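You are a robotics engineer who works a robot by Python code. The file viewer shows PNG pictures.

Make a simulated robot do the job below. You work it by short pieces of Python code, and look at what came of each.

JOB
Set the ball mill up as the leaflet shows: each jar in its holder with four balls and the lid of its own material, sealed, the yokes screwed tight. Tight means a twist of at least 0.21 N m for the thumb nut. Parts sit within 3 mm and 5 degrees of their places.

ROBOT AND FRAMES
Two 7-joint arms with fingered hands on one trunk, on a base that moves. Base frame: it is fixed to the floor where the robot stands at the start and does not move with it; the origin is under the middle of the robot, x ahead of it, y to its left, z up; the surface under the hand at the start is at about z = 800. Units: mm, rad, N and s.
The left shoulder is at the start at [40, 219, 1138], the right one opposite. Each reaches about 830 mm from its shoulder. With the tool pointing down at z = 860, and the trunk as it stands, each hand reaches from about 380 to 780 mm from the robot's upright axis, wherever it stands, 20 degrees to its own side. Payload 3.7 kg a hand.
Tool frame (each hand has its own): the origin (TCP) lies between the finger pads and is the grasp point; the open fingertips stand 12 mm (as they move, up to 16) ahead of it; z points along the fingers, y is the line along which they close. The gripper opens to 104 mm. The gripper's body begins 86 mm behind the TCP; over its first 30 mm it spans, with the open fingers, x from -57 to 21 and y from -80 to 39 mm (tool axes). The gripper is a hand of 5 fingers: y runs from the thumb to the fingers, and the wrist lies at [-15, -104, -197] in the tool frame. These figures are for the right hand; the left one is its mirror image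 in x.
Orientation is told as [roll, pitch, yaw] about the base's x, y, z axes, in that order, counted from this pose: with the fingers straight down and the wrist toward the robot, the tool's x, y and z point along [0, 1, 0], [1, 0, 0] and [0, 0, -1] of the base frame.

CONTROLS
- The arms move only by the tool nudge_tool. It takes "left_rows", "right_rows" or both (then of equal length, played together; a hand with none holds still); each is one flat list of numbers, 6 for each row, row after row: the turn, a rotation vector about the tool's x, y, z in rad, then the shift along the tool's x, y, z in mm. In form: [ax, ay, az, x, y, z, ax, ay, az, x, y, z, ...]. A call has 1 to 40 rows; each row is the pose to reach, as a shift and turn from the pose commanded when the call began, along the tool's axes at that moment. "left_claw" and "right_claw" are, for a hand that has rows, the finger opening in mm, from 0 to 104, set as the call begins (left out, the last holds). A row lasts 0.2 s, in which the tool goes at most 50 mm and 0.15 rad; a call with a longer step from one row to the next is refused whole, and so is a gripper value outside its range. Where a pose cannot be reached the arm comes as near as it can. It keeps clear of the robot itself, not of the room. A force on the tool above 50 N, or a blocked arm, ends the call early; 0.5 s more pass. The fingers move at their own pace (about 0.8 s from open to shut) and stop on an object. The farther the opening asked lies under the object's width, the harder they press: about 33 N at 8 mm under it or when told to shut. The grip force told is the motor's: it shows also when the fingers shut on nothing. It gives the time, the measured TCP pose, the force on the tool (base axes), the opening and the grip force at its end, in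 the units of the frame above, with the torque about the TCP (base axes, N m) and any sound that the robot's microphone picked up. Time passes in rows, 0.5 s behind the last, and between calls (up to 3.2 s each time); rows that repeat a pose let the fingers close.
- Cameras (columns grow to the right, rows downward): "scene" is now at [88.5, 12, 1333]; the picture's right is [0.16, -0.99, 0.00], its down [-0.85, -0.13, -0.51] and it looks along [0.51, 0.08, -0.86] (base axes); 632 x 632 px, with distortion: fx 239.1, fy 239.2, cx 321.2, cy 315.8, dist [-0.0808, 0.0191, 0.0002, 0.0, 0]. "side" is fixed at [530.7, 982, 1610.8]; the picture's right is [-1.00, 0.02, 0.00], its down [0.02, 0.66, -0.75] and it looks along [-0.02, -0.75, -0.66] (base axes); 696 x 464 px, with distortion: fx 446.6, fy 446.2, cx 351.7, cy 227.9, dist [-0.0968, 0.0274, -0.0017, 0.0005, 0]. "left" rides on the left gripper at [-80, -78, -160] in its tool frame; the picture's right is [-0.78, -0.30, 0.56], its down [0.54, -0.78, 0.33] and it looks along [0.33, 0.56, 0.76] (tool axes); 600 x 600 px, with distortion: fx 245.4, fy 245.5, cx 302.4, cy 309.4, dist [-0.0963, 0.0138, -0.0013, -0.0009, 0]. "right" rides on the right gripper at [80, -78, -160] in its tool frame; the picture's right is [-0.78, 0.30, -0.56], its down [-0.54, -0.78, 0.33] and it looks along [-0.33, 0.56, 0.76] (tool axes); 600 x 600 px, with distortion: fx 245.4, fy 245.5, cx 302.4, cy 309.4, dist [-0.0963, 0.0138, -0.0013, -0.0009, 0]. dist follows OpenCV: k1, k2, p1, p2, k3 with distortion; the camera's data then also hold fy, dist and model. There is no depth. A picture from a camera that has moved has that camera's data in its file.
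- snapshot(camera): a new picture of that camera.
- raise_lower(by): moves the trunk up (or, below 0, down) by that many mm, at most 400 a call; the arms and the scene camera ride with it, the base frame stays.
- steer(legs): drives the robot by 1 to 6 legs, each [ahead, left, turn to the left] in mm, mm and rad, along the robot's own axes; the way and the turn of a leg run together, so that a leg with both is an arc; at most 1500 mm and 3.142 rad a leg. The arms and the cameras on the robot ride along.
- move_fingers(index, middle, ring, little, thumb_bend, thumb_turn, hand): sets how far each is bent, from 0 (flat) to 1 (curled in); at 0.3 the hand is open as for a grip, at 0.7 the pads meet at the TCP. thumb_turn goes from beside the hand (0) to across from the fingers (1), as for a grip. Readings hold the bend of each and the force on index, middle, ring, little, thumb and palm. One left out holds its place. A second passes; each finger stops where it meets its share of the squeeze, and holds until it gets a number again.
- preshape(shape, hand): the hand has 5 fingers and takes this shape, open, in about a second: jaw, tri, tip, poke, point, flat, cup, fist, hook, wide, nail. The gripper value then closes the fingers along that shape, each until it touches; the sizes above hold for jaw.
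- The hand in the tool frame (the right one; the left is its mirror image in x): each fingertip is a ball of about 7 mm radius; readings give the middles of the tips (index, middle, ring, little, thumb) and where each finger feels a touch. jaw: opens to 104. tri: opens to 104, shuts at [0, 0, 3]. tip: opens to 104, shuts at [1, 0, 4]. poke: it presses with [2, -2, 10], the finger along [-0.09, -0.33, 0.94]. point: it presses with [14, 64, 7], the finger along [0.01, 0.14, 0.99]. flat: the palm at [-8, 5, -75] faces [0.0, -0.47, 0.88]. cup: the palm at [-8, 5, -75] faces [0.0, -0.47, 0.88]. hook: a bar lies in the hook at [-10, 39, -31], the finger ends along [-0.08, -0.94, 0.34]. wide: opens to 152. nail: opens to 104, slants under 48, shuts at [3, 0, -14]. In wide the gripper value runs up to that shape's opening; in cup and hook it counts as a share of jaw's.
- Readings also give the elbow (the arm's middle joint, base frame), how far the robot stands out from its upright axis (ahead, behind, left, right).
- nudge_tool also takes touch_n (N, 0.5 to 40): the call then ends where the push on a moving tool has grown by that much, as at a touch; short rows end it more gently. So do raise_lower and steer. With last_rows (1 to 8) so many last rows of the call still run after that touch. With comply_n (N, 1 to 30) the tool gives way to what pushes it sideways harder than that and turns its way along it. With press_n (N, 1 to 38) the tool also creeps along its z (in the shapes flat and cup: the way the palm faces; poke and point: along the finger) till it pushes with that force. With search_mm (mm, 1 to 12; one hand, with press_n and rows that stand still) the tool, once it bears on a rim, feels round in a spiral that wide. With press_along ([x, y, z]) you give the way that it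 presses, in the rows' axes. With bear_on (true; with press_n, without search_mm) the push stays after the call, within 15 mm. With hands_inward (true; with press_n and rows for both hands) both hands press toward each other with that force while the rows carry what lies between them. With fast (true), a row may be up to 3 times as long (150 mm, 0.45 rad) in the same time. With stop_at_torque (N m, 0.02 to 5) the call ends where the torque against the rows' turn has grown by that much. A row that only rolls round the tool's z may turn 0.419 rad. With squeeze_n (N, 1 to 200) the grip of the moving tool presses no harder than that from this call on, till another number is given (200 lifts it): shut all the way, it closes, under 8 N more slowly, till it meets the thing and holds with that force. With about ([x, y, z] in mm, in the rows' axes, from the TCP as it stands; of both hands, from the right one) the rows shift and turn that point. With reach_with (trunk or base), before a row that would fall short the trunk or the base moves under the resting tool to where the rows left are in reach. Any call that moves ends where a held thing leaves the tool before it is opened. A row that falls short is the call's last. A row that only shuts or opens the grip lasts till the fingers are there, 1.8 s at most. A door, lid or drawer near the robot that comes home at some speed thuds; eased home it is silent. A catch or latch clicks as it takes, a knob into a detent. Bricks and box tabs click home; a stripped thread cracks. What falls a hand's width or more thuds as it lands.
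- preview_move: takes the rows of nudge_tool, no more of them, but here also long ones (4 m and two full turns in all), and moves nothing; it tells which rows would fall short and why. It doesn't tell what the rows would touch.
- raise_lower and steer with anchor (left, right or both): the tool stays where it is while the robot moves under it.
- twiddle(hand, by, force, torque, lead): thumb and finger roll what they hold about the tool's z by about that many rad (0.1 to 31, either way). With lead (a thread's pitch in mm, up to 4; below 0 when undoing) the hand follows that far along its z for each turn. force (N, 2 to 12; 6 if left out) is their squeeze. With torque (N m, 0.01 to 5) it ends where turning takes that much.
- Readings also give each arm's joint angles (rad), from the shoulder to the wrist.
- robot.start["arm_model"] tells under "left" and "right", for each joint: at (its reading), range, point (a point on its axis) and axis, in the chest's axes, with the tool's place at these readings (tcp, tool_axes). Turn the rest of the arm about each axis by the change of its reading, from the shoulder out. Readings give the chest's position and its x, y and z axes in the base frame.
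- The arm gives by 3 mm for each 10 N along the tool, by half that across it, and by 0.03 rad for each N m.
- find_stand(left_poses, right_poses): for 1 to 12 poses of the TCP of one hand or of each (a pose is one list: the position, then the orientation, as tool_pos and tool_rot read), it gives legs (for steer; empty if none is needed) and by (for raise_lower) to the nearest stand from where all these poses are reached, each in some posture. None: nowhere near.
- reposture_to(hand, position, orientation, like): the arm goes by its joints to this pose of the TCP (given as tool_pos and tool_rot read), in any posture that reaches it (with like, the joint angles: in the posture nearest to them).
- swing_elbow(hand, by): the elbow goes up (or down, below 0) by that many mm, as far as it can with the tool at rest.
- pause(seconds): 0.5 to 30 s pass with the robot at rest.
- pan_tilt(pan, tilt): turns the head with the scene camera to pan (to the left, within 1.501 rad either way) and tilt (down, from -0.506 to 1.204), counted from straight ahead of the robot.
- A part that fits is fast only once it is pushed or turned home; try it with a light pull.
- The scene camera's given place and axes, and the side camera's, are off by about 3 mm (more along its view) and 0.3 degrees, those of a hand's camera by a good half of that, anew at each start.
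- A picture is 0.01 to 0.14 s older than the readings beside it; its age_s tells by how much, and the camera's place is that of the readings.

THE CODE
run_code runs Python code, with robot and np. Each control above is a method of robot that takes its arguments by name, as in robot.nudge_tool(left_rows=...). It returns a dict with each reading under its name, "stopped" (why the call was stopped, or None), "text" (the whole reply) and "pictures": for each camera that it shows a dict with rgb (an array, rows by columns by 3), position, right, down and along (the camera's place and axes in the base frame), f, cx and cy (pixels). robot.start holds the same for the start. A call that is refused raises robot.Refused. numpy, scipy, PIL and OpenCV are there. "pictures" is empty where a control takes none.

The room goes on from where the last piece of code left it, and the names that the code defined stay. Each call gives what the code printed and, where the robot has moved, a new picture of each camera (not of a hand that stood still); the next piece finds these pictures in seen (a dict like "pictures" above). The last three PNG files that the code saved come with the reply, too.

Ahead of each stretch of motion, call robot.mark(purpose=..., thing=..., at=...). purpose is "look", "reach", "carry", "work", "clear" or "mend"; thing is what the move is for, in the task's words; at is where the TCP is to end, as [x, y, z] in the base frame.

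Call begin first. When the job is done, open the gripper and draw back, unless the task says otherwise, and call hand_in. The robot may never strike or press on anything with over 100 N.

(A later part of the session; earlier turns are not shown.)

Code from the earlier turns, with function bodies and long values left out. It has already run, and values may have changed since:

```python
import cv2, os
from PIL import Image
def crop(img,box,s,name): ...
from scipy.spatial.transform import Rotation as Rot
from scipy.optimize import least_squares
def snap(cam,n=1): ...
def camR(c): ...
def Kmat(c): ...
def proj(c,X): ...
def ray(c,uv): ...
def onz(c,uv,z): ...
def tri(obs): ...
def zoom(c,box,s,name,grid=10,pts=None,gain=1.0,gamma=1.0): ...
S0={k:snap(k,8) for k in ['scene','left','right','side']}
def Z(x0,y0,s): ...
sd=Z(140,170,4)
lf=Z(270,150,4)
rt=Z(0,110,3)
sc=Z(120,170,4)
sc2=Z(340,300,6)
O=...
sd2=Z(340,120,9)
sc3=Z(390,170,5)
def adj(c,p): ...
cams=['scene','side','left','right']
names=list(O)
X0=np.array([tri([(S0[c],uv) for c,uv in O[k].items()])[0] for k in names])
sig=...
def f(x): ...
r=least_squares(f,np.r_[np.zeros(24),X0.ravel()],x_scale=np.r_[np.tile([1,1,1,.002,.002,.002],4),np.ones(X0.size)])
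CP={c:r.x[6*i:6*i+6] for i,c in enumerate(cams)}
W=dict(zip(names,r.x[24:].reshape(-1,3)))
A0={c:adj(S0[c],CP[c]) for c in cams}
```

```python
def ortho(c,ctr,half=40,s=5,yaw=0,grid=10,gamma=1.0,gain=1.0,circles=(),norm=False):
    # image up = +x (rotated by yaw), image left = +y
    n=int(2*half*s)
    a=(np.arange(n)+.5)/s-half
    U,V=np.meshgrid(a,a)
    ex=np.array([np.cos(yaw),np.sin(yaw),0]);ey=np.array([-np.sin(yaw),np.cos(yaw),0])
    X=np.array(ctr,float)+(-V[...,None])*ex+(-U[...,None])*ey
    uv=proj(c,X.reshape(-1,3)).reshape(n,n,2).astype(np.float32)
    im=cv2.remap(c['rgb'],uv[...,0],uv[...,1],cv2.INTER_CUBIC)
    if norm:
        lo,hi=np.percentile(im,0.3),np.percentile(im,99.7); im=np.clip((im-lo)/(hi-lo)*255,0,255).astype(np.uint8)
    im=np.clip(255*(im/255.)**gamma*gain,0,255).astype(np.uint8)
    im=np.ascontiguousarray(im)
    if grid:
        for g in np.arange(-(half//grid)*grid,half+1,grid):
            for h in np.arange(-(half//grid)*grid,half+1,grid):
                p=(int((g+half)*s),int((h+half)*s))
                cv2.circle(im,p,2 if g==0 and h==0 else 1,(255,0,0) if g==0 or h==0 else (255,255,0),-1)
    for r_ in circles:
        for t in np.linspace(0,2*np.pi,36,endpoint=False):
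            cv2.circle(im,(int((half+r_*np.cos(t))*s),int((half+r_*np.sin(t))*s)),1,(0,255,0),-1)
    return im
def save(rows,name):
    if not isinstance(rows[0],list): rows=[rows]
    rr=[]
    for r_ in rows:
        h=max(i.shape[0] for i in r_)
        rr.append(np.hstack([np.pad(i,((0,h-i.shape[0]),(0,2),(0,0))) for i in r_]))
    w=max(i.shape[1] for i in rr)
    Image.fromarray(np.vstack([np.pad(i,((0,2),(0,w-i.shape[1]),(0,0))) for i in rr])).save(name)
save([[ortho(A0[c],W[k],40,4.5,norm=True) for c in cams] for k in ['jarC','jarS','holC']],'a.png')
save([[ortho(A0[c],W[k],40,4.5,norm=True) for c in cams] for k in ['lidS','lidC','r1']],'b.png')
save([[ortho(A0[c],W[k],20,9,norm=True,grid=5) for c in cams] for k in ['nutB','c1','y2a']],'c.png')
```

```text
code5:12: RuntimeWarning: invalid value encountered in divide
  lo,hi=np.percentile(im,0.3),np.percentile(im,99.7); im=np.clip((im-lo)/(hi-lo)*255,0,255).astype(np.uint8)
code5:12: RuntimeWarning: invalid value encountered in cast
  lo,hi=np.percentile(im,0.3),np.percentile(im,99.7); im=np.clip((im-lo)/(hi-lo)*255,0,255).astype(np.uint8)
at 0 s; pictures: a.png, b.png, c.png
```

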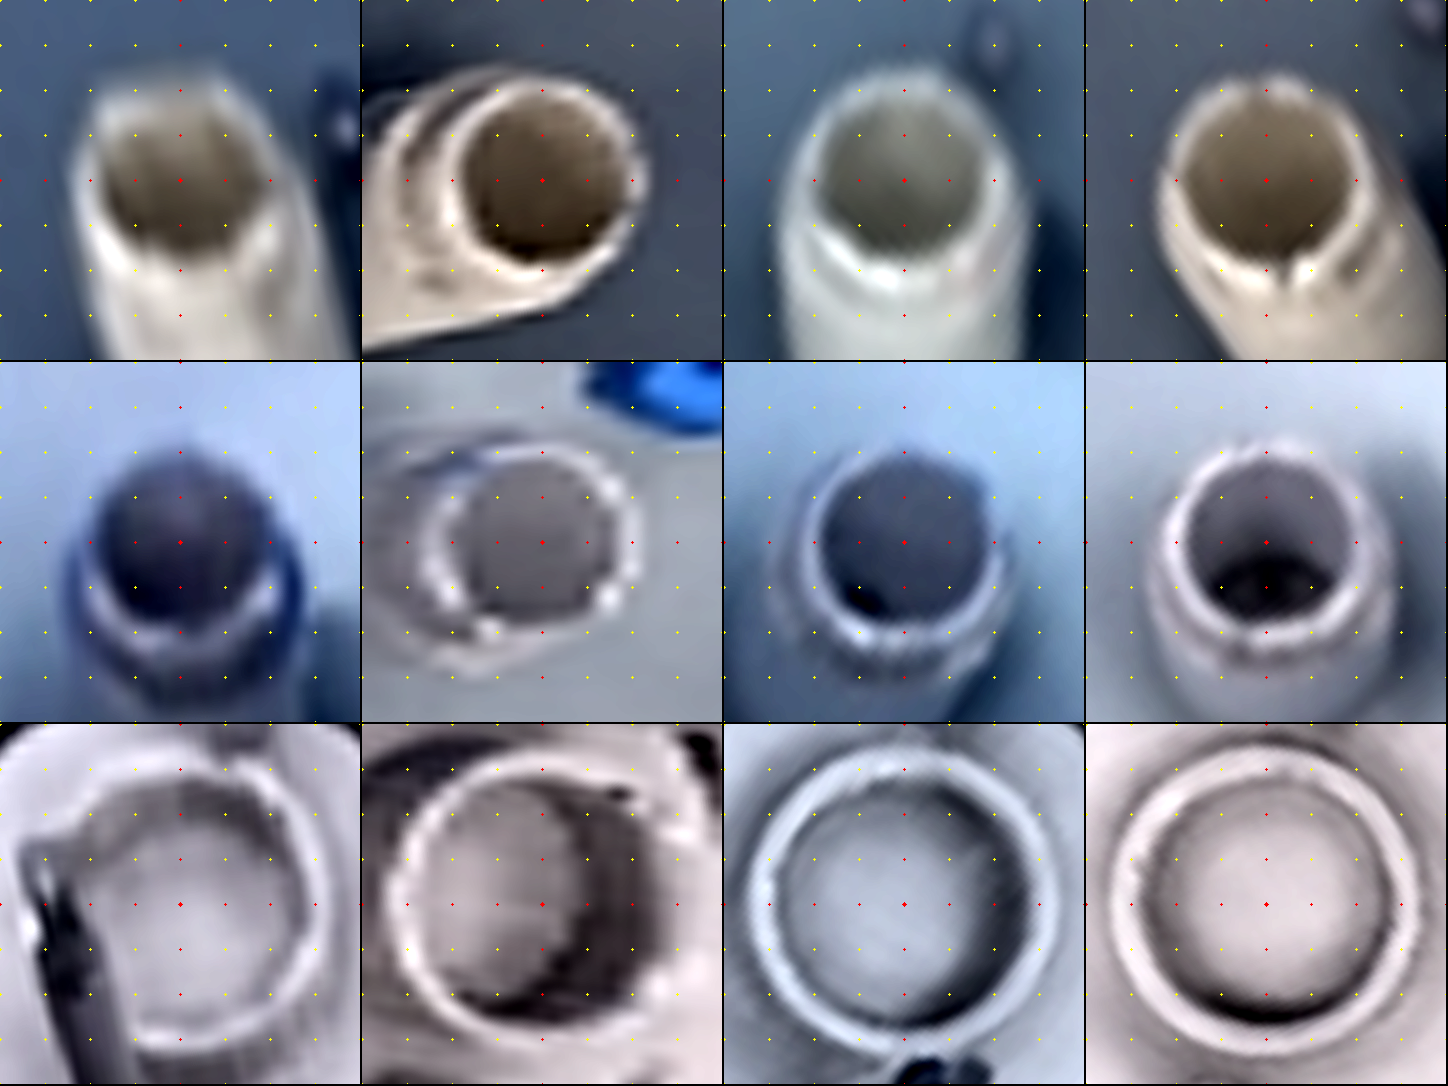

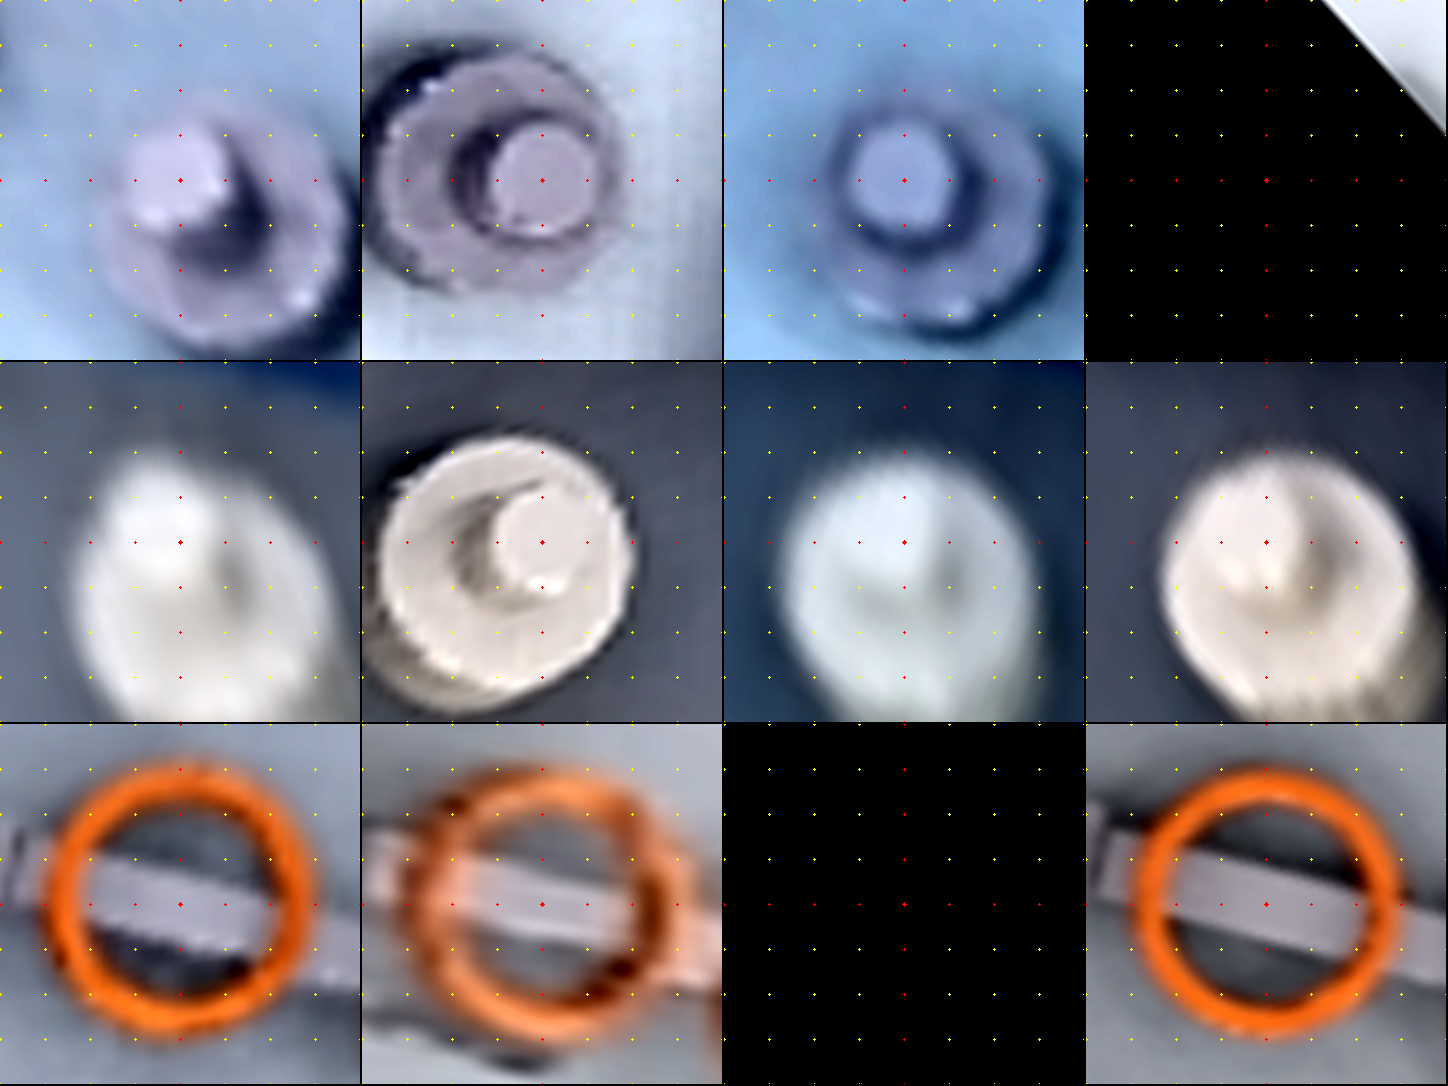

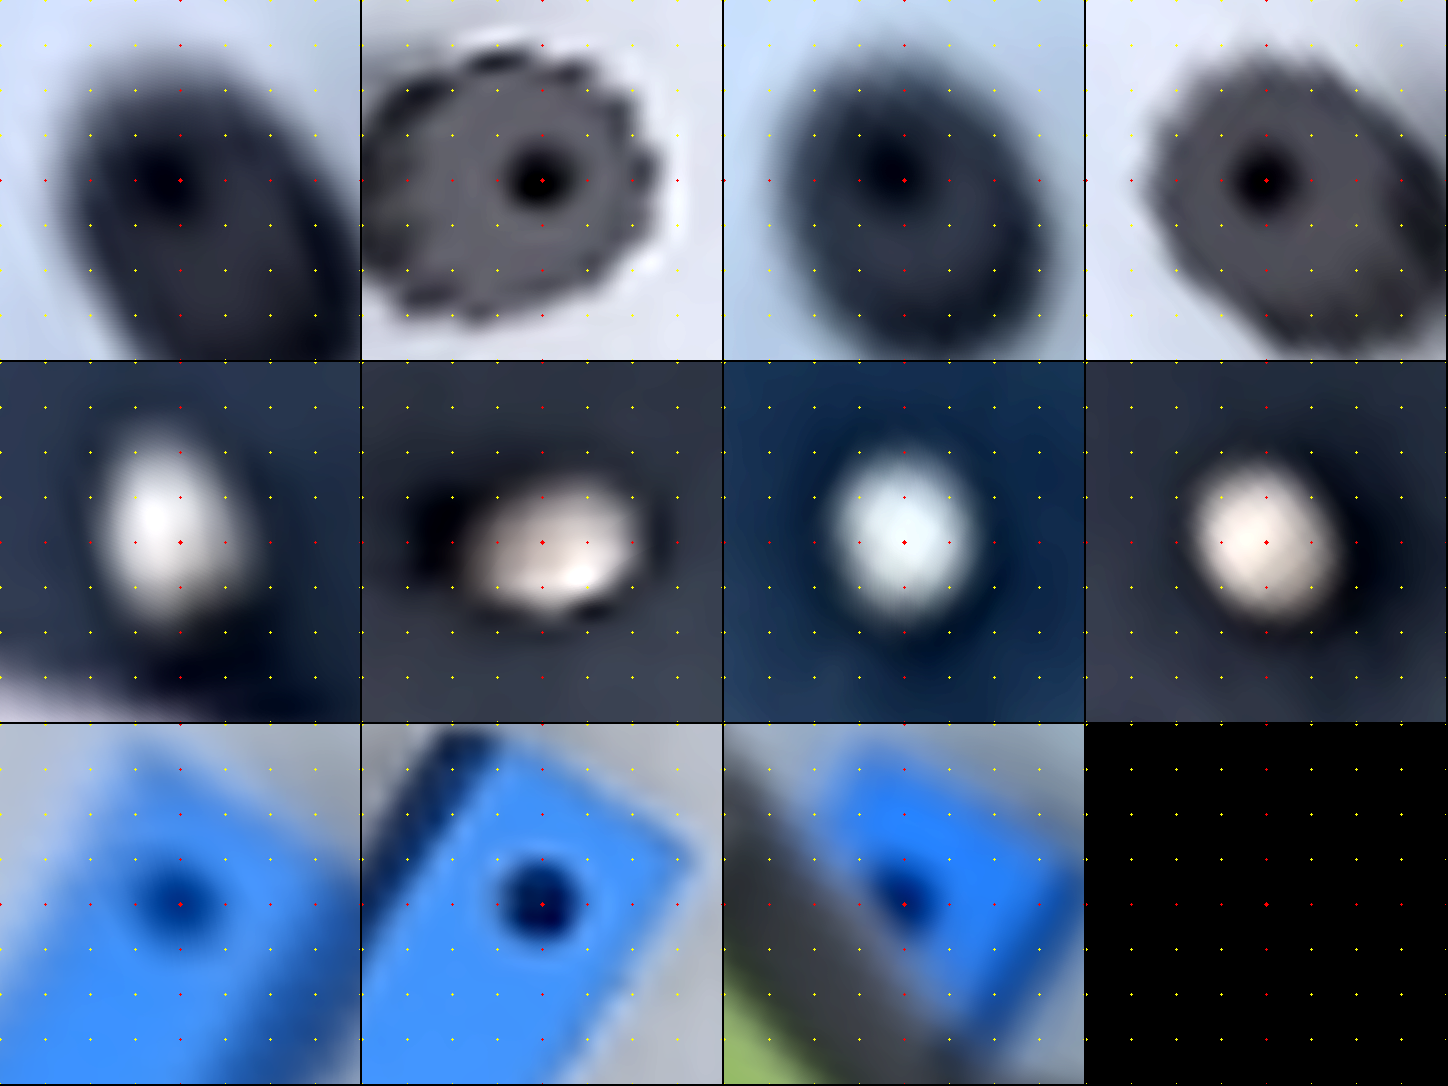

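```python
zt=801
print('front edge',onz(A0['side'],[(476,440),(481,250),(483,135)],zt).round(), onz(A0['left'],[(225,472),(400,472),(590,460)],zt).round())
print('wall',onz(A0['side'],[(60,460),(140,337),(252,170),(295,118)],zt).round())
print('leaflet bottom',tri([(A0['scene'],(386,286)),(A0['side'],(340,190)),(A0['left'],(531,226)),(A0['right'],(226,366))]),tri([(A0['scene'],(539,340)),(A0['side'],(370,124))]))
print('leaflet top',tri([(A0['scene'],(428,167)),(A0['side'],(287,105)),(A0['left'],(504,61))]))
print('leaflet foot',tri([(A0['side'],(282,181)),(A0['left'],(490,170))]))
print('mill corners',tri([(A0['scene'],sc(535,290)),(A0['side'],sd(708,425)),(A0['left'],lf(337,598))]),tri([(A0['scene'],sc(1027,453)),(A0['side'],sd(857,51)),(A0['left'],lf(1058,330))]),tri([(A0['scene'],sc(245,637)),(A0['side'],sd(1266,527)),(A0['left'],lf(452,1174))]))
zoom(A0['side'],(440,0,696,464),3,'a.png',20)
save([[ortho(A0[c],(450,100,801),600,0.6,grid=100) for c in ['scene','side']]],'b.png')
def vert(c,p,z0,z1,half=40,s=6):
    # view of vertical plane through p facing the camera
    d=np.array(p[:2])-c['position'][:2];d/=np.linalg.norm(d);e=np.array([d[1],-d[0],0])
    a=(np.arange(int(2*half*s))+.5)/s-half; zz=z1-(np.arange(int((z1-z0)*s))+.5)/s
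    U,V=np.meshgrid(a,zz);X=np.array([p[0],p[1],0])+U[...,None]*e+V[...,None]*np.array([0,0,1.])
    uv=proj(c,X.reshape(-1,3)).reshape(*U.shape,2).astype(np.float32)
    im=np.ascontiguousarray(cv2.remap(c['rgb'],uv[...,0],uv[...,1],cv2.INTER_CUBIC))
    for z in range(int(z0//10+1)*10,int(z1),10):
        Y=int((z1-z)*s);cv2.putText(im,str(z),(0,Y+4),0,0.4,(255,255,0),1)
        for u in range(-int(half//10)*10,int(half)+1,10): cv2.circle(im,(int((u+half)*s),Y),1,(255,0,0),-1)
    return im
save([vert(A0['side'],W[k],860,995,25,6) for k in ['pSb','pSf','pCb']]+[vert(A0['scene'],W[k],860,995,25,6) for k in ['pSb','pCb']],'c.png')
```

```text
front edge [[ 296.  655.  801.]
 [ 170.  165.  801.]
 [  15. -426.  801.]] [[355. 879. 801.]
 [226. 381. 801.]
 [146.  93. 801.]]
wall [[1043.  683.  801.]
 [ 977.  418.  801.]
 [ 818. -220.  801.]
 [ 703. -569.  801.]]
leaflet bottom (array([ 534.40761055, -105.1677302 ,  799.61662033]), array([-0.3, -0.2,  0.3,  0.2,  0.1,  0.1,  0.4,  0. ])) (array([ 421.15918069, -508.59255811,  804.1334485 ]), array([-0.1,  0.1, -0.1, -0.2]))
leaflet top (array([ 675.59286479, -140.14883577, 1065.29908858]), array([-0.3, -0.1, -0.5, -0.5,  0.3,  0.3]))
leaflet foot (array([ 713.81520677, -148.08516772,  806.84359766]), array([-0., -0.,  0.,  0.]))
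mill corners (array([590.99693389, 292.79453222, 854.50699681]), array([-0.7, -0.2, -0.1,  0.1,  0.6, -0.3])) (array([495.43276573, -69.46225957, 854.10936151]), array([ 0.1, -0.3, -0.3, -0.1,  0.1,  0.4])) (array([286.75139532, 373.59597392, 852.56224236]), array([-0.4,  0.5, -0.2, -0.1,  0. , -0.3]))
at 0 s; pictures: a.png, b.png, c.png
```

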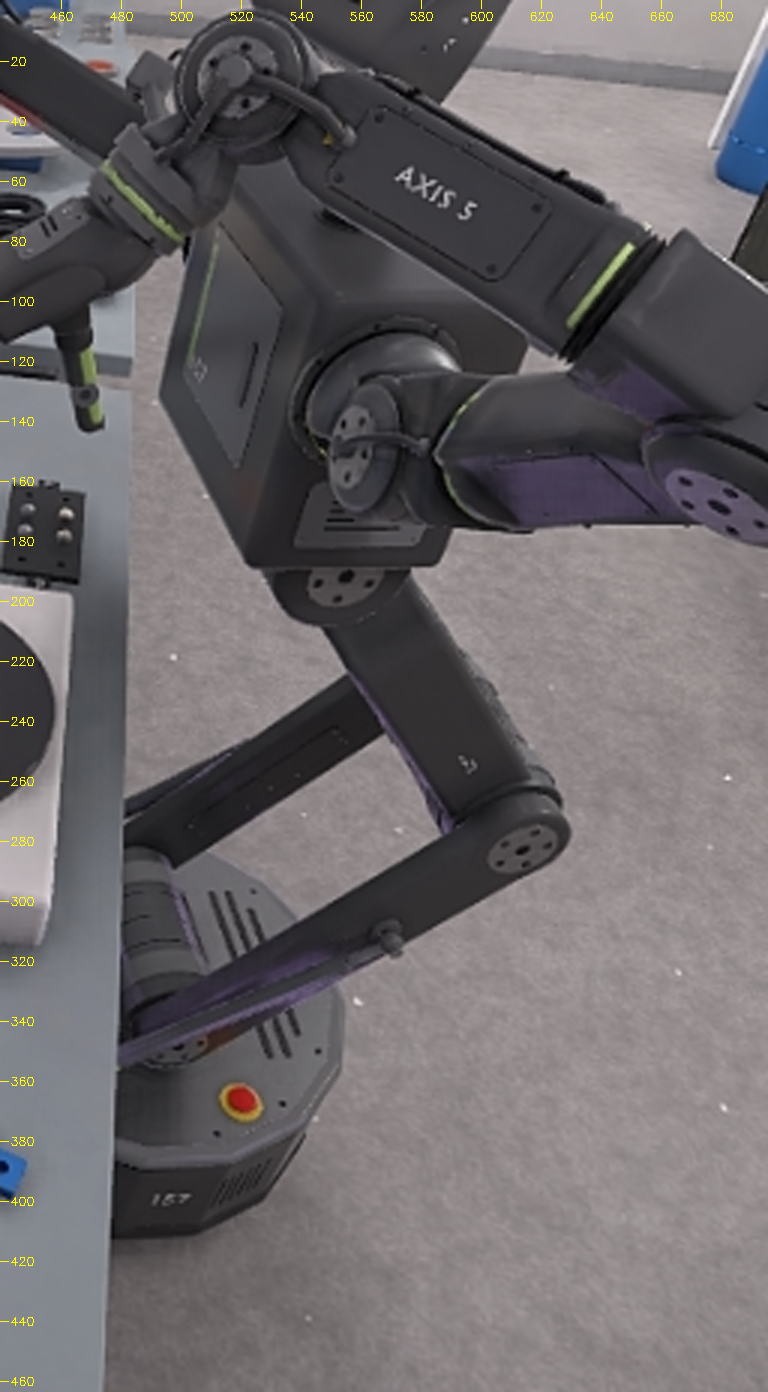

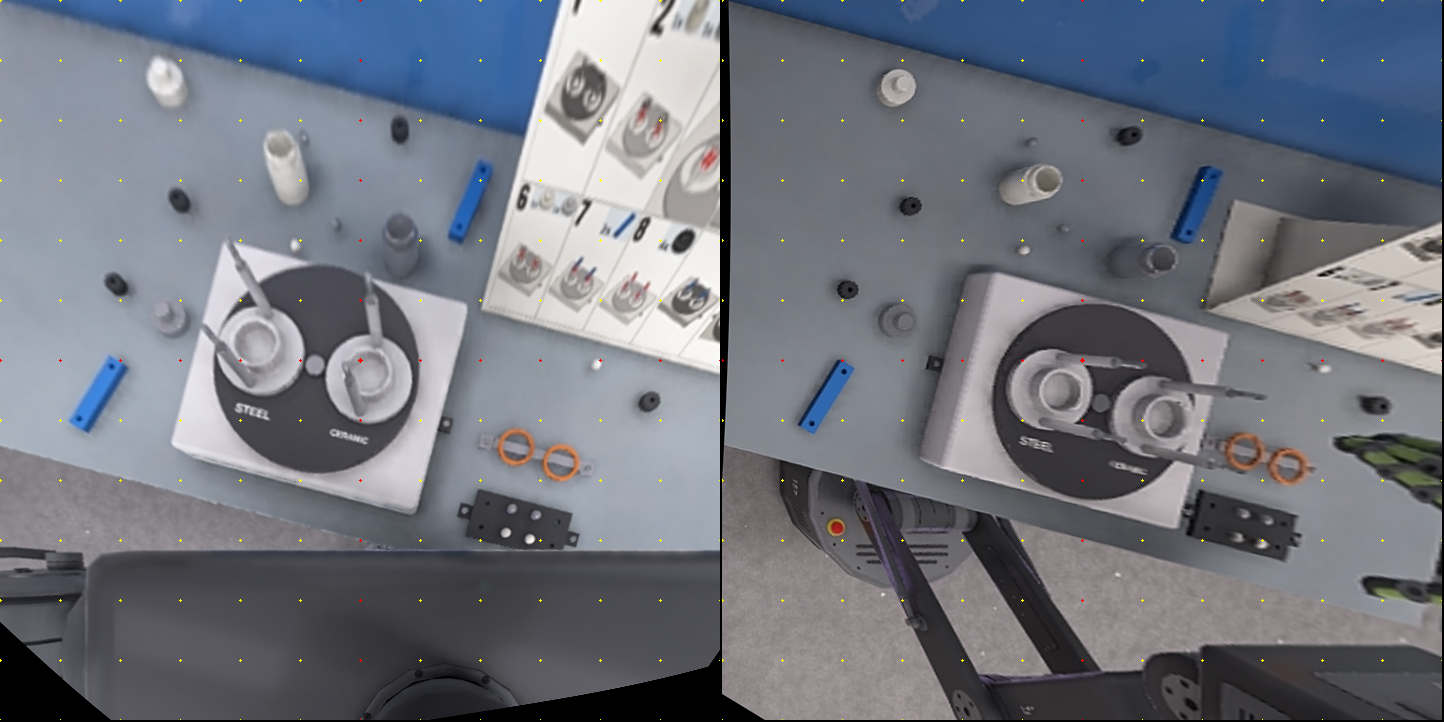

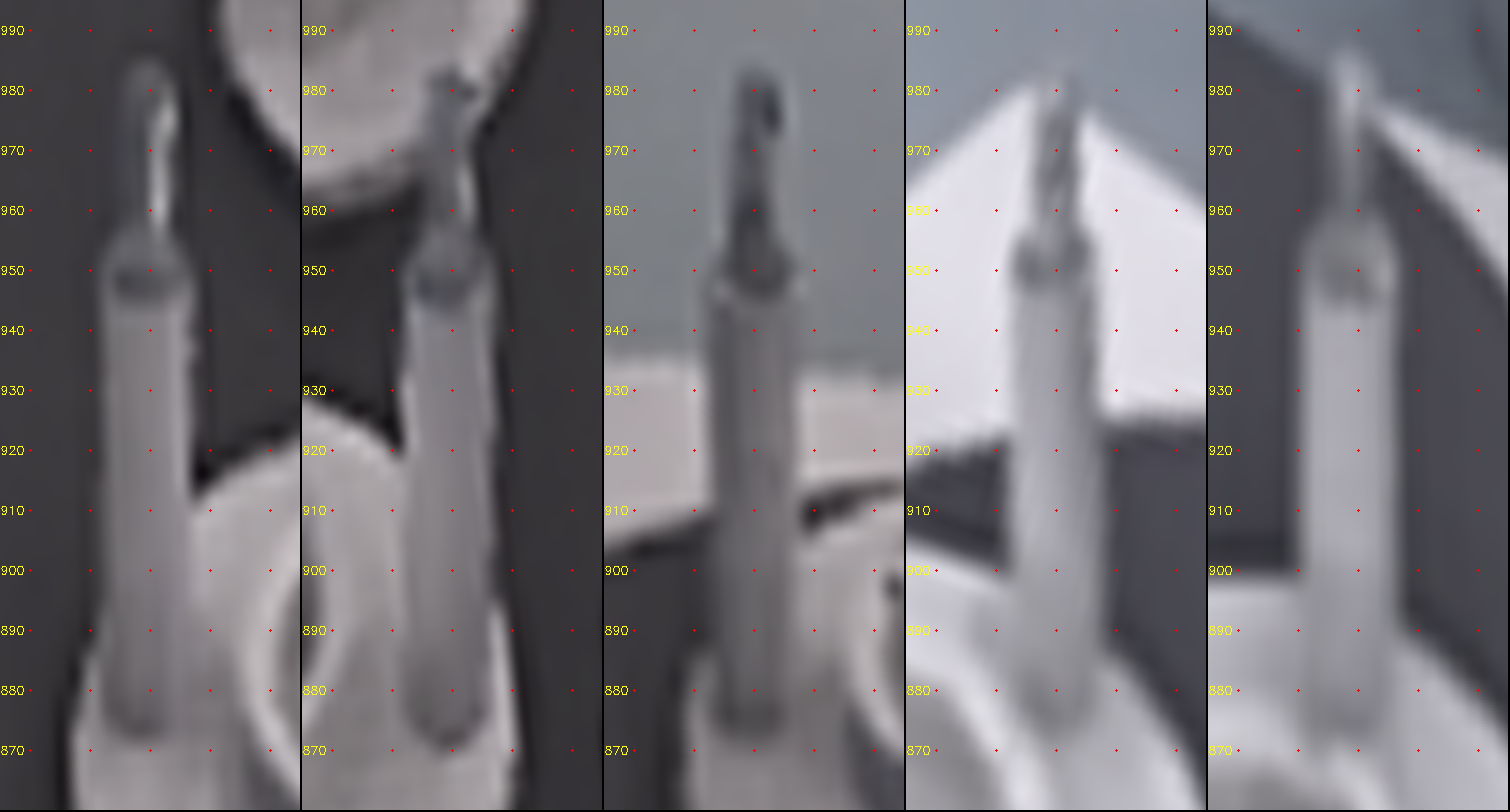

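```python
R0=np.array([[0,1,0],[1,0,0],[0,0,-1.]]).T
def rpy2R(r): return Rot.from_euler('xyz',r).as_matrix()@R0
def R2rpy(R): return Rot.from_matrix(R@R0.T).as_euler('xyz')
def RY(yaw_deg,pitch_deg=0,roll_deg=0): return rpy2R(np.radians([roll_deg,pitch_deg,yaw_deg]))
ST=dict(robot.start)
def upd(r):
    for k,v in r.items():
        if k!='pictures': ST[k]=v
    return r
def pose(h): return np.array(ST[h+'_tool_pos'],float),rpy2R(ST[h+'_tool_rot'])
def row(p0,Ra,p,R): return list(Rot.from_matrix(Ra.T@R).as_rotvec())+list(Ra.T@(np.array(p,float)-p0))
AM=robot.start['arm_model']
def fk(h,q,full=False):
    m=AM[h];R=np.eye(3);t=np.zeros(3);pts=[]
    for i in range(7):
        a=np.array(m['axis'][i]);a/=np.linalg.norm(a);p=np.array(m['point'][i])
        pts.append(R@p+t)
        Ri=Rot.from_rotvec(a*(q[i]-m['at'][i])).as_matrix()
        t=t+R@(p-Ri@p);R=R@Ri
    P=R@np.array(m['tcp'])+t;RR=R@np.array(m['tool_axes']).T
    return (P,RR,np.array(pts)) if full else (P,RR)
def pv(h,poses):
    p0,Ra=pose(h);rows=[]
    for p,R in poses: rows+=row(p0,Ra,p,R)
    r=robot.preview_move(**{h+'_rows':[float(v) for v in rows]})
    return r
r=pv('right',[((613,32,840),RY(40))]);print(r)
print(pv('left',[((736,212,840),RY(0))])['text'])
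print(pv('left',[((809,190,812),RY(0))])['text'])
for y in (0,45,90):
    print(y,pv('right',[((250,-178,950),RY(y)),((150,-178,820),RY(y))])['text'])
print(robot.find_stand(left_poses=[[900,413,820,0,0,0],[371,74,950,0,0,-1.8]]))
```

```text
{'stopped': None, 'text': 'every row is in reach\nright fingertips at the last pose, as now bent (base frame): [[653.0, 73.0, 838.0], [664.0, 61.0, 837.0], [675.0, 48.0, 841.0], [683.0, 35.0, 860.0], [567.0, -7.0, 839.0]]', 'every row is in reach': '', 'right fingertips at the last pose, as now bent (base frame)': [[653.0, 73.0, 838.0], [664.0, 61.0, 837.0], [675.0, 48.0, 841.0], [683.0, 35.0, 860.0], [567.0, -7.0, 839.0]], 'pictures': {}}
left hand would fall short: row 1 (row 1: joint 1, 2 at its end (1 is at the shoulder); short by 135.0 mm and 0.0 rad; another posture of the arm reaches the last pose; with reach_with the robot looks for a place from which the rows are in reach)
left fingertips at the last pose, as now bent (base frame): [[794.0, 205.0, 838.0], [795.0, 222.0, 837.0], [796.0, 239.0, 841.0], [793.0, 254.0, 860.0], [677.0, 211.0, 839.0]]
left hand would fall short: row 1 (row 1: joint 1, 2 at its end (1 is at the shoulder); short by 221.0 mm and 0.0 rad; no clear posture reaches the last pose from here; it does with the base 100.0 mm ahead and 0.0 to the left and the trunk moved by -150.0; with reach_with the robot looks for a place from which the rows are in reach)
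left fingertips at the last pose, as now bent (base frame): [[867.0, 183.0, 810.0], [868.0, 200.0, 809.0], [869.0, 217.0, 813.0], [866.0, 232.0, 832.0], [750.0, 189.0, 811.0]]
0 right hand would fall short: row 1, 2 (row 1: joint 4 at its end (1 is at the shoulder); short by 139.0 mm and 0.0 rad; no clear posture reaches the last pose from here; it does with the base 200.0 mm ahead and 0.0 to the left; with reach_with the robot looks for a place from which the rows are in reach)
right fingertips at the last pose, as now bent (base frame): [[207.0, -172.0, 818.0], [208.0, -189.0, 817.0], [208.0, -206.0, 821.0], [206.0, -221.0, 840.0], [90.0, -178.0, 819.0]]
45 right hand would fall short: row 1, 2 (row 1: joint 4 at its end (1 is at the shoulder); short by 131.0 mm and 0.297 rad; the last pose is in reach with the trunk moved by -350.0 mm; with reach_with the robot looks for a place from which the rows are in reach)
right fingertips at the last pose, as now bent (base frame): [[186.0, -133.0, 818.0], [198.0, -144.0, 817.0], [210.0, -156.0, 821.0], [219.0, -168.0, 840.0], [107.0, -220.0, 819.0]]
90 right hand would fall short: row 2 (row 2: joint 4 at its end (1 is at the shoulder); short by 154.0 mm and 0.0 rad; the last pose is in reach with the trunk moved by -300.0 mm; with reach_with the robot looks for a place from which the rows are in reach)
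right fingertips at the last pose, as now bent (base frame): [[143.0, -120.0, 818.0], [160.0, -119.0, 817.0], [177.0, -119.0, 821.0], [192.0, -121.0, 840.0], [149.0, -237.0, 819.0]]
{'stopped': None, 'text': 'legs: [[225.0, 225.0, 0.0], [0.0, 0.0, -0.262]]\nby: 0.0', 'legs': [[225.0, 225.0, 0.0], [0.0, 0.0, -0.262]], 'by': 0.0, 'pictures': {}}
at 0 s; pictures: scene, side
```

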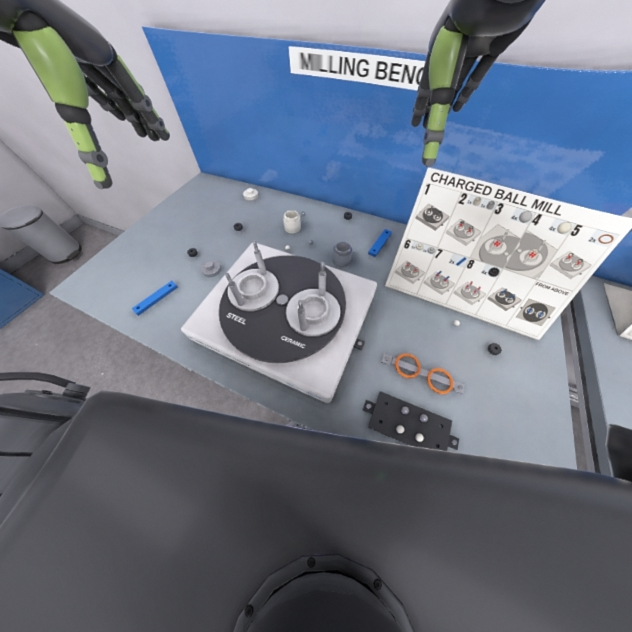

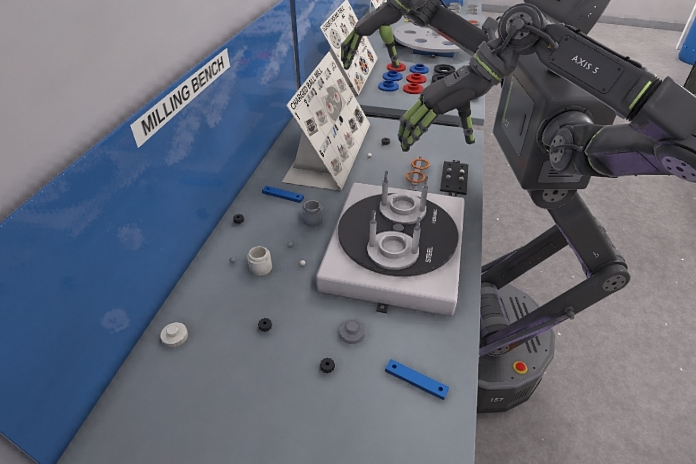

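```python
sd3=Z(440,0,3)
r=least_squares(lambda x:np.r_[proj(A0['side'],[x[0],x[1],x[2]])[0]-sd3(247,565),proj(A0['side'],[x[0],-x[1],x[2]])[0]-sd3(160,395)],[80,100,900]);print(r.x,r.fun)
def ony(c,uv,y):
    d=ray(c,uv)[0];return c['position']+d*(y-c['position'][1])/d[1]
for nm,uv,y in [('hip',(345,577),70),('hipbot',(335,622),60),('hipfront',(274,580),60),('knee',(522,850),100),('top',(325,300),140),('ankle',(175,1045),100)]:
    print(nm,ony(A0['side'],sd3(*uv),y).round())
print(onz(A0['scene'],[(92,393),(350,437),(620,480)],1200).round())
AX={h:np.array([np.array(a)/np.linalg.norm(a) for a in AM[h]['axis']]) for h in AM}
PT={h:np.array(AM[h]['point']) for h in AM}
def rotm(a,t):
    K=np.array([[0,-a[2],a[1]],[a[2],0,-a[0]],[-a[1],a[0],0]]);return np.eye(3)+np.sin(t)*K+(1-np.cos(t))*K@K
def fkj(h,q):
    m=AM[h];R=np.eye(3);t=np.zeros(3);pts=np.zeros((7,3));ax=np.zeros((7,3))
    for i in range(7):
        p=PT[h][i];pts[i]=R@p+t;ax[i]=R@AX[h][i]
        Ri=rotm(AX[h][i],q[i]-m['at'][i]);t=t+R@(p-Ri@p);R=R@Ri
    P=R@np.array(m['tcp'])+t;RR=R@np.array(m['tool_axes']).T
    J=np.vstack([np.cross(ax,P-pts).T/300,ax.T])
    return P,RR,pts,J
RNG=np.array(AM['left']['range'])
def ik(h,p,R,q0,it=80,marg=0.05):
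    q=np.array(q0,float);lo=RNG[:,0]+marg;hi=RNG[:,1]-marg;mid=(lo+hi)/2
    for k in range(it):
        P,RR,pts,J=fkj(h,q)
        e=np.r_[(p-P)/300,Rot.from_matrix(R@RR.T).as_rotvec()]
        n=np.linalg.norm(e)
        if n<5e-4 and k>10: break
        if n>0.4: e*=0.4/n
        free=np.ones(7)
        for _ in range(3):
            Jf=J*free
            Jp=Jf.T@np.linalg.inv(Jf@Jf.T+1e-3*np.eye(6))
            g=-0.5*((q-mid)/(hi-lo)*2)**3*free
            dq=Jp@e+(np.eye(7)-Jp@Jf)@g*(0.3 if k<it*0.6 else 0)
            bad=((q+dq<lo)&(q<=lo+1e-6))|((q+dq>hi)&(q>=hi-1e-6))
            if not bad.any(): break
            free[bad]=0
        q=np.clip(q+dq,lo,hi)
    P,RR,pts,J=fkj(h,q)
    return q,np.linalg.norm(P-p),np.linalg.norm(Rot.from_matrix(R@RR.T).as_rotvec()),pts
BY=np.radians(-15)
EU=np.array([np.cos(BY),np.sin(BY),0]);EV=np.array([-np.sin(BY),np.cos(BY),0])
def b2w(u,v,z): return u*EU+v*EV+np.array([0,0,z])
def w2b(p): return np.array([p@EU,p@EV,p[2]])
for k in W: print(k,w2b(W[k]).round(),end='; ')
print()
qR=np.array(AM['right']['at'])
for h in ('right','left'):
    s=1 if h=='left' else -1
    print(h,[np.round(x,2) for x in ik(h,np.array([500,s*100,-250.]),RY(-s*45),[0.8,0.8,-1.0,1.5,1.0,-1,1.2])])
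```

```text
[ 95.7951714  135.42557265 979.1269142 ] [ 0.37789788 -0.1981278  -0.44735839  0.24005602]
hip [-30.  70. 916.]
hipbot [-43.  60. 857.]
hipfront [ 29.  60. 905.]
knee [-322.  100.  576.]
top [ 100.  140. 1210.]
ankle [-23. 100. 237.]
[[  96.  147. 1200.]
 [  99.   -2. 1200.]
 [  98. -136. 1200.]]
nutA [782. 244. 818.]; nutB [578. 562. 818.]; nutC [419. 627. 818.]; nutD [ 459. -265.  818.]; y1a [754.  95. 812.]; y1b [654. 109. 812.]; y2a [287. 598. 812.]; y2b [190. 627. 812.]; s1 [733. 393. 808.]; s2 [609. 305. 808.]; c1 [558. 361. 808.]; hub [339. 248. 875.]; jarC [656. 395. 854.]; jarS [584. 189. 856.]; lidC [763. 632. 823.]; lidS [390. 530. 825.]; holS [340. 328. 890.]; holC [340. 168. 892.]; pSb [389. 328. 978.]; pSf [289. 327. 980.]; pCb [390. 167. 979.]; pCf [290. 168. 979.]; s3 [231. -93. 815.]; s4 [ 231. -133.  814.]; c3 [191. -93. 815.]; c4 [ 191. -133.  814.]; r1 [331. -74. 810.]; r2 [ 325. -152.  810.]; th1 [231. -53. 806.]; th2 [191. -53. 807.]; th3 [ 232. -173.  808.]; th4 [ 192. -174.  807.]; tab [341.  46. 808.]; c2 [ 497. -167.  809.]; 
right [array([ 1.12,  0.73, -1.15,  1.83,  1.13, -1.13,  0.24]), np.float64(0.01), np.float64(0.0), array([[ 3.8800e+01, -1.5180e+02,  5.0000e-01],
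       [ 3.8780e+01, -2.2040e+02,  4.1000e-01],
       [ 1.0250e+02, -2.8377e+02, -3.0590e+01],
       [ 2.6595e+02, -4.1821e+02, -1.0095e+02],
       [ 3.3194e+02, -3.4974e+02, -8.9430e+01],
       [ 4.3676e+02, -1.8441e+02, -5.2730e+01],
       [ 4.6015e+02, -1.6106e+02, -9.6670e+01]])]
left [array([ 1.12,  0.74, -1.15,  1.84,  1.13, -1.12,  0.23]), np.float64(0.01), np.float64(0.0), array([[  38.8 ,  149.4 ,    0.8 ],
       [  38.78,  217.9 ,    0.89],
       [ 102.15,  281.8 ,  -30.1 ],
       [ 264.59,  417.36, -100.2 ],
       [ 331.04,  349.23,  -88.92],
       [ 436.74,  184.48,  -52.76],
       [ 460.14,  161.01,  -96.69]])]
at 0 s; pictures: none, as the robot has not moved
```

```python
def RB(yb,pitch=0): return RY(yb-15,pitch)
def eq(stand,p,R):
    u0,v0,hd,dz=stand
    Rs=Rot.from_euler('z',BY+np.radians(hd)).as_matrix()
    return Rs.T@(np.array(p)-b2w(u0,v0,dz)),Rs.T@R
ops={'right':[('jarS',(584,189,840),30),('holS',(340,328,915),90),('holSup',(340,328,1030),90),('s3',(231,-93,812),45),('c4',(191,-133,812),45),('c4',(191,-133,812),0),('c2',(497,-167,812),0),('holC',(340,168,940),90),('holC60',(340,168,940),60),('holCup',(340,168,1020),90),('r1',(331,-74,812),0),('r2',(325,-152,812),0),('y1',(704,102,812),82),('nutA',(782,244,812),20),('nutD',(459,-265,812),0),('pCb',(390,168,985),70),('pCf',(290,168,985),110),('pSf',(290,328,985),100)],
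'left':[('jarC',(656,395,840),-20),('holC',(340,168,915),-90),('holCup',(340,168,1030),-90),('s1',(733,393,812),-20),('holS',(340,328,940),-90),('holS60',(340,328,940),-60),('lidC',(763,632,822),0),('lidS',(390,530,822),-60),('y2',(238,612,812),-107),('nutB',(578,562,812),-30),('nutC',(419,627,812),-45),('pSb',(390,328,985),-80),('pSf',(290,328,985),-100),('pCf',(290,168,985),-90)]}
qn=[1.12,0.73,-1.15,1.83,1.13,-1.13,0.24]
for stand in [(75,330,0,0)]:
  for h in ops:
    for nm,pb,yb in ops[h]:
        p,R=eq(stand,b2w(*pb),RB(yb))
        q,e1,e2,pts=ik(h,p-[0,0,1138],R,qn)
        fs=robot.find_stand(**{h+'_poses':[[float(v) for v in list(p)+list(R2rpy(R))]]})
        print(h,nm,yb,np.round(q,2),round(e1,1),round(e2,2),'elbow',pts[3].round(),fs['text'].replace('\n',' '))
```

```text
right jarS 30 [ 1.    0.79 -1.15  1.85  0.9  -1.08  0.49] 0.0 0.0 elbow [ 241. -433. -121.] legs: [] by: 0.0
right holS 90 [ 1.16  0.62 -1.26  2.37  1.31 -1.2   0.1 ] 0.0 0.0 elbow [ 288. -390. -101.] legs: [] by: 0.0
right holSup 90 [ 1.46  0.57 -1.1   2.32  1.68 -1.3   0.19] 0.0 0.0 elbow [ 315. -377.  -20.] legs: [] by: 0.0
right s3 45 [ 1.33  2.27 -2.    2.18  2.12 -0.68 -1.39] 0.0 0.0 elbow [-148. -475.   36.] legs: [] by: 0.0
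right c4 45 [ 1.35  2.36 -2.01  2.05  2.24 -0.83 -1.61] 0.0 0.0 elbow [-171. -456.   38.] legs: [] by: 0.0
right c4 0 [ 0.98  2.39 -2.07  2.29  0.48  0.05  0.73] 0.1 0.0 elbow [-149. -450.  115.] legs: [] by: 0.0
right c2 0 [ 0.64  1.59 -1.08  1.74  1.29 -0.51  0.33] 0.0 0.0 elbow [  53. -538.   -4.] legs: [] by: 0.0
right holC 90 [ 1.04  1.28 -0.99  2.45  1.81 -1.15 -0.49] 0.0 0.0 elbow [ 137. -519.  -45.] legs: [] by: 0.0
right holC60 60 [ 0.93  1.29 -0.88  2.46  1.57 -1.12  0.04] 32.5 0.08 elbow [ 130. -521.  -51.] legs: [[-75.0, 0.0, 0.0]] by: 0.0
right holCup 90 [ 1.26  1.22 -0.88  2.4   2.04 -1.32 -0.37] 0.0 0.0 elbow [ 160. -513.  -25.] legs: [] by: 0.0
right r1 0 [ 0.69  1.97 -1.55  2.39  0.15 -0.43  1.44] 0.1 0.0 elbow [ -27. -521.   81.] legs: [] by: 0.0
right r2 0 [ 0.77  2.04 -1.62  2.16  0.6  -0.15  0.95] 0.0 0.0 elbow [ -50. -512.   90.] legs: [] by: 0.0
right y1 82 [ 1.28  0.24 -0.64  0.18  1.33 -1.45 -1.65] 2.8 0.0 elbow [ 342. -284.  -72.] legs: [[75.0, -75.0, 0.0], [0.0, 0.0, 0.262]] by: 0.0
right nutA 20 [ 1.22  0.11 -1.1   0.59  0.98 -0.86  0.08] 0.1 0.0 elbow [ 340. -237. -100.] legs: [[150.0, 75.0, 0.0]] by: 0.0
right nutD 0 [ 0.68  1.68 -1.22  1.49  2.02 -0.43 -0.45] 0.0 0.0 elbow [  35. -538.   16.] legs: [] by: 0.0
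right pCb 70 [ 1.18  1.22 -0.95  2.39  1.72 -1.2  -0.08] 0.0 0.0 elbow [ 158. -513.  -36.] legs: [] by: 0.0
right pCf 110 [ 1.17  1.22 -0.93  2.46  2.12 -1.35 -0.69] 6.1 0.01 elbow [ 158. -513.  -37.] legs: [] by: 0.0
right pSf 100 [ 1.36  0.56 -1.17  2.45  1.6  -1.25  0.13] 0.0 0.0 elbow [ 313. -372.  -50.] legs: [] by: 0.0
left jarC -20 [ 1.1   0.46 -1.2   1.51  0.76 -1.15  0.66] 0.0 0.0 elbow [ 303.  341. -125.] legs: [] by: 0.0
left holC -90 [ 1.25  0.07 -1.4   1.99  1.15 -1.2   0.3 ] 0.0 0.0 elbow [342. 221. -95.] legs: [] by: 0.0
left holCup -90 [ 1.55  0.04 -1.25  1.95  1.45 -1.26  0.35] 0.0 0.0 elbow [357. 211.  -0.] legs: [] by: 0.0
left s1 -20 [ 1.14  0.26 -1.16  1.02  0.83 -0.97  0.39] 0.0 0.0 elbow [ 325.  281. -122.] legs: [[75.0, 0.0, 0.0]] by: 0.0
left holS -90 [ 1.23  0.61 -1.23  2.37  1.39 -1.22  0.13] 0.0 0.0 elbow [297. 384. -83.] legs: [] by: 0.0
left holS60 -60 [ 1.32  0.54 -1.34  2.46  1.07 -1.37  0.84] 12.5 0.03 elbow [314. 363. -64.] legs: [] by: -100.0
left lidC 0 [ 1.14  0.56 -1.05  0.9   0.93 -0.93  0.31] 0.0 0.0 elbow [ 296.  372. -106.] legs: [[75.0, 75.0, 0.0]] by: 0.0
left lidS -60 [ 0.69  1.36 -1.12  2.33  1.23 -0.75 -0.11] 0.0 0.0 elbow [ 99. 524. -58.] legs: [] by: 0.0
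left y2 -107 [ 0.56  1.75 -1.25  2.37  1.95 -0.84 -1.6 ] 0.0 0.0 elbow [ 23. 533.  38.] legs: [] by: 0.0
left nutB -30 [ 0.88  1.   -1.09  1.8   1.05 -0.9   0.25] 0.0 0.0 elbow [ 188.  476. -111.] legs: [] by: 0.0
left nutC -45 [ 0.62  1.56 -1.11  2.18  1.39 -0.54 -0.2 ] 0.0 0.0 elbow [ 59. 535. -12.] legs: [] by: 0.0
left pSb -80 [ 1.35  0.6  -1.17  2.25  1.46 -1.27  0.23] 0.0 0.0 elbow [307. 381. -51.] legs: [] by: 0.0
left pSf -100 [ 1.36  0.55 -1.17  2.45  1.59 -1.25  0.14] 0.0 0.0 elbow [314. 368. -49.] legs: [] by: 0.0
left pCf -90 [ 1.46 -0.   -1.34  2.1   1.27 -1.26  0.53] 0.0 0.0 elbow [355. 198. -29.] legs: [] by: 0.0
at 0 s; pictures: scene, side
```

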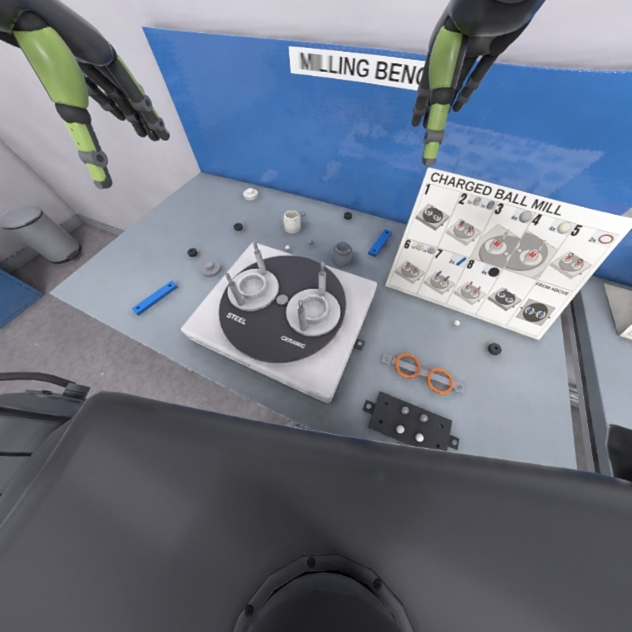

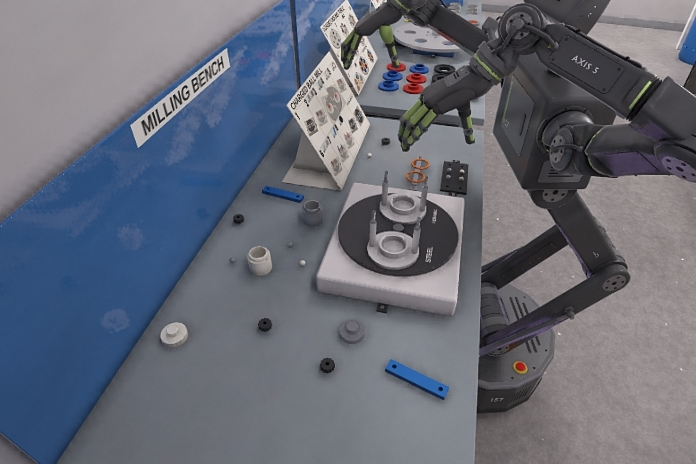

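```python
MIR=np.diag([1,-1,1.])
def mirror(p,R): return MIR@p, MIR@R@np.diag([-1,1,1.])
def test(stand,h,seq):
    ps=[]
    for pb,yb in seq:
        p,R=eq(stand,b2w(*pb),RB(yb))
        if h=='left': p,R=mirror(p,R)
        ps.append((p,R))
    t=pv('right',ps)['text'].split('\n')[0]
    return t
for stand in [(55,250,0,0),(40,250,0,0),(55,280,0,0)]:
    print(stand)
    print(test(stand,'right',[((560,180,1000),30),((584,189,840),40),((584,189,950),40),((480,260,1040),70),((340,328,1040),90),((340,328,915),90)]))
    print(test(stand,'left',[((640,400,1000),-20),((656,395,840),-20),((656,395,950),-20),((480,260,1040),-70),((340,168,1040),-90),((340,168,915),-90)]))
    print(test(stand,'left',[((640,400,1000),-20),((733,393,900),-10),((733,393,810),-10),((480,330,1020),-70),((340,328,1020),-80),((340,328,940),-80)]))
    print(test(stand,'right',[((450,200,1050),30),((231,-93,950),45),((231,-93,812),45),((231,-133,812),45),((300,100,1020),80),((340,328,1020),80),((340,328,940),80)]))
for stand in [(-80,150,0,0),(-100,200,0,0),(-60,200,-15,0)]:
    print(stand)
    print(test(stand,'right',[((450,200,1050),30),((231,-93,950),45),((191,-93,812),45),((191,-133,812),45),((300,100,1020),80),((340,328,1020),80),((340,328,940),80),((340,168,1020),70),((340,168,940),70),((340,168,1020),70),((331,-74,812),0),((325,-152,812),0),((497,-167,812),0)]))
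    print(test(stand,'left',[((540,400,1000),-20),((558,361,812),-20),((480,260,1040),-50),((340,168,1020),-70),((340,168,940),-70)]))
```

```text
(55, 250, 0, 0)
every row is in reach
every row is in reach
every row is in reach
right hand would fall short: row 2, 3, 4, 5, 6 (row 2: joint 4 at its end (1 is at the shoulder); short by 269.0 mm and 0.175 rad; another posture of the arm reaches the last pose; with reach_with the robot looks for a place from which the rows are in reach)
(40, 250, 0, 0)
every row is in reach
every row is in reach
every row is in reach
right hand would fall short: row 2, 3, 4, 5 (row 2: joint 4 at its end (1 is at the shoulder); short by 246.0 mm and 0.157 rad; another posture of the arm reaches the last pose; with reach_with the robot looks for a place from which the rows are in reach)
(55, 280, 0, 0)
every row is in reach
every row is in reach
every row is in reach
right hand would fall short: row 2, 3, 4, 5, 6 (row 2: joint 4 at its end (1 is at the shoulder); short by 268.0 mm and 0.175 rad; another posture of the arm reaches the last pose; with reach_with the robot looks for a place from which the rows are in reach)
(-80, 150, 0, 0)
right hand would fall short: row 3 (row 3: joint 4 at its end (1 is at the shoulder); short by 97.0 mm and 0.0 rad; another posture of the arm reaches the last pose; with reach_with the robot looks for a place from which the rows are in reach)
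every row is in reach
(-100, 200, 0, 0)
every row is in reach
every row is in reach
(-60, 200, -15, 0)
every row is in reach
every row is in reach
at 0 s; pictures: scene, side
```

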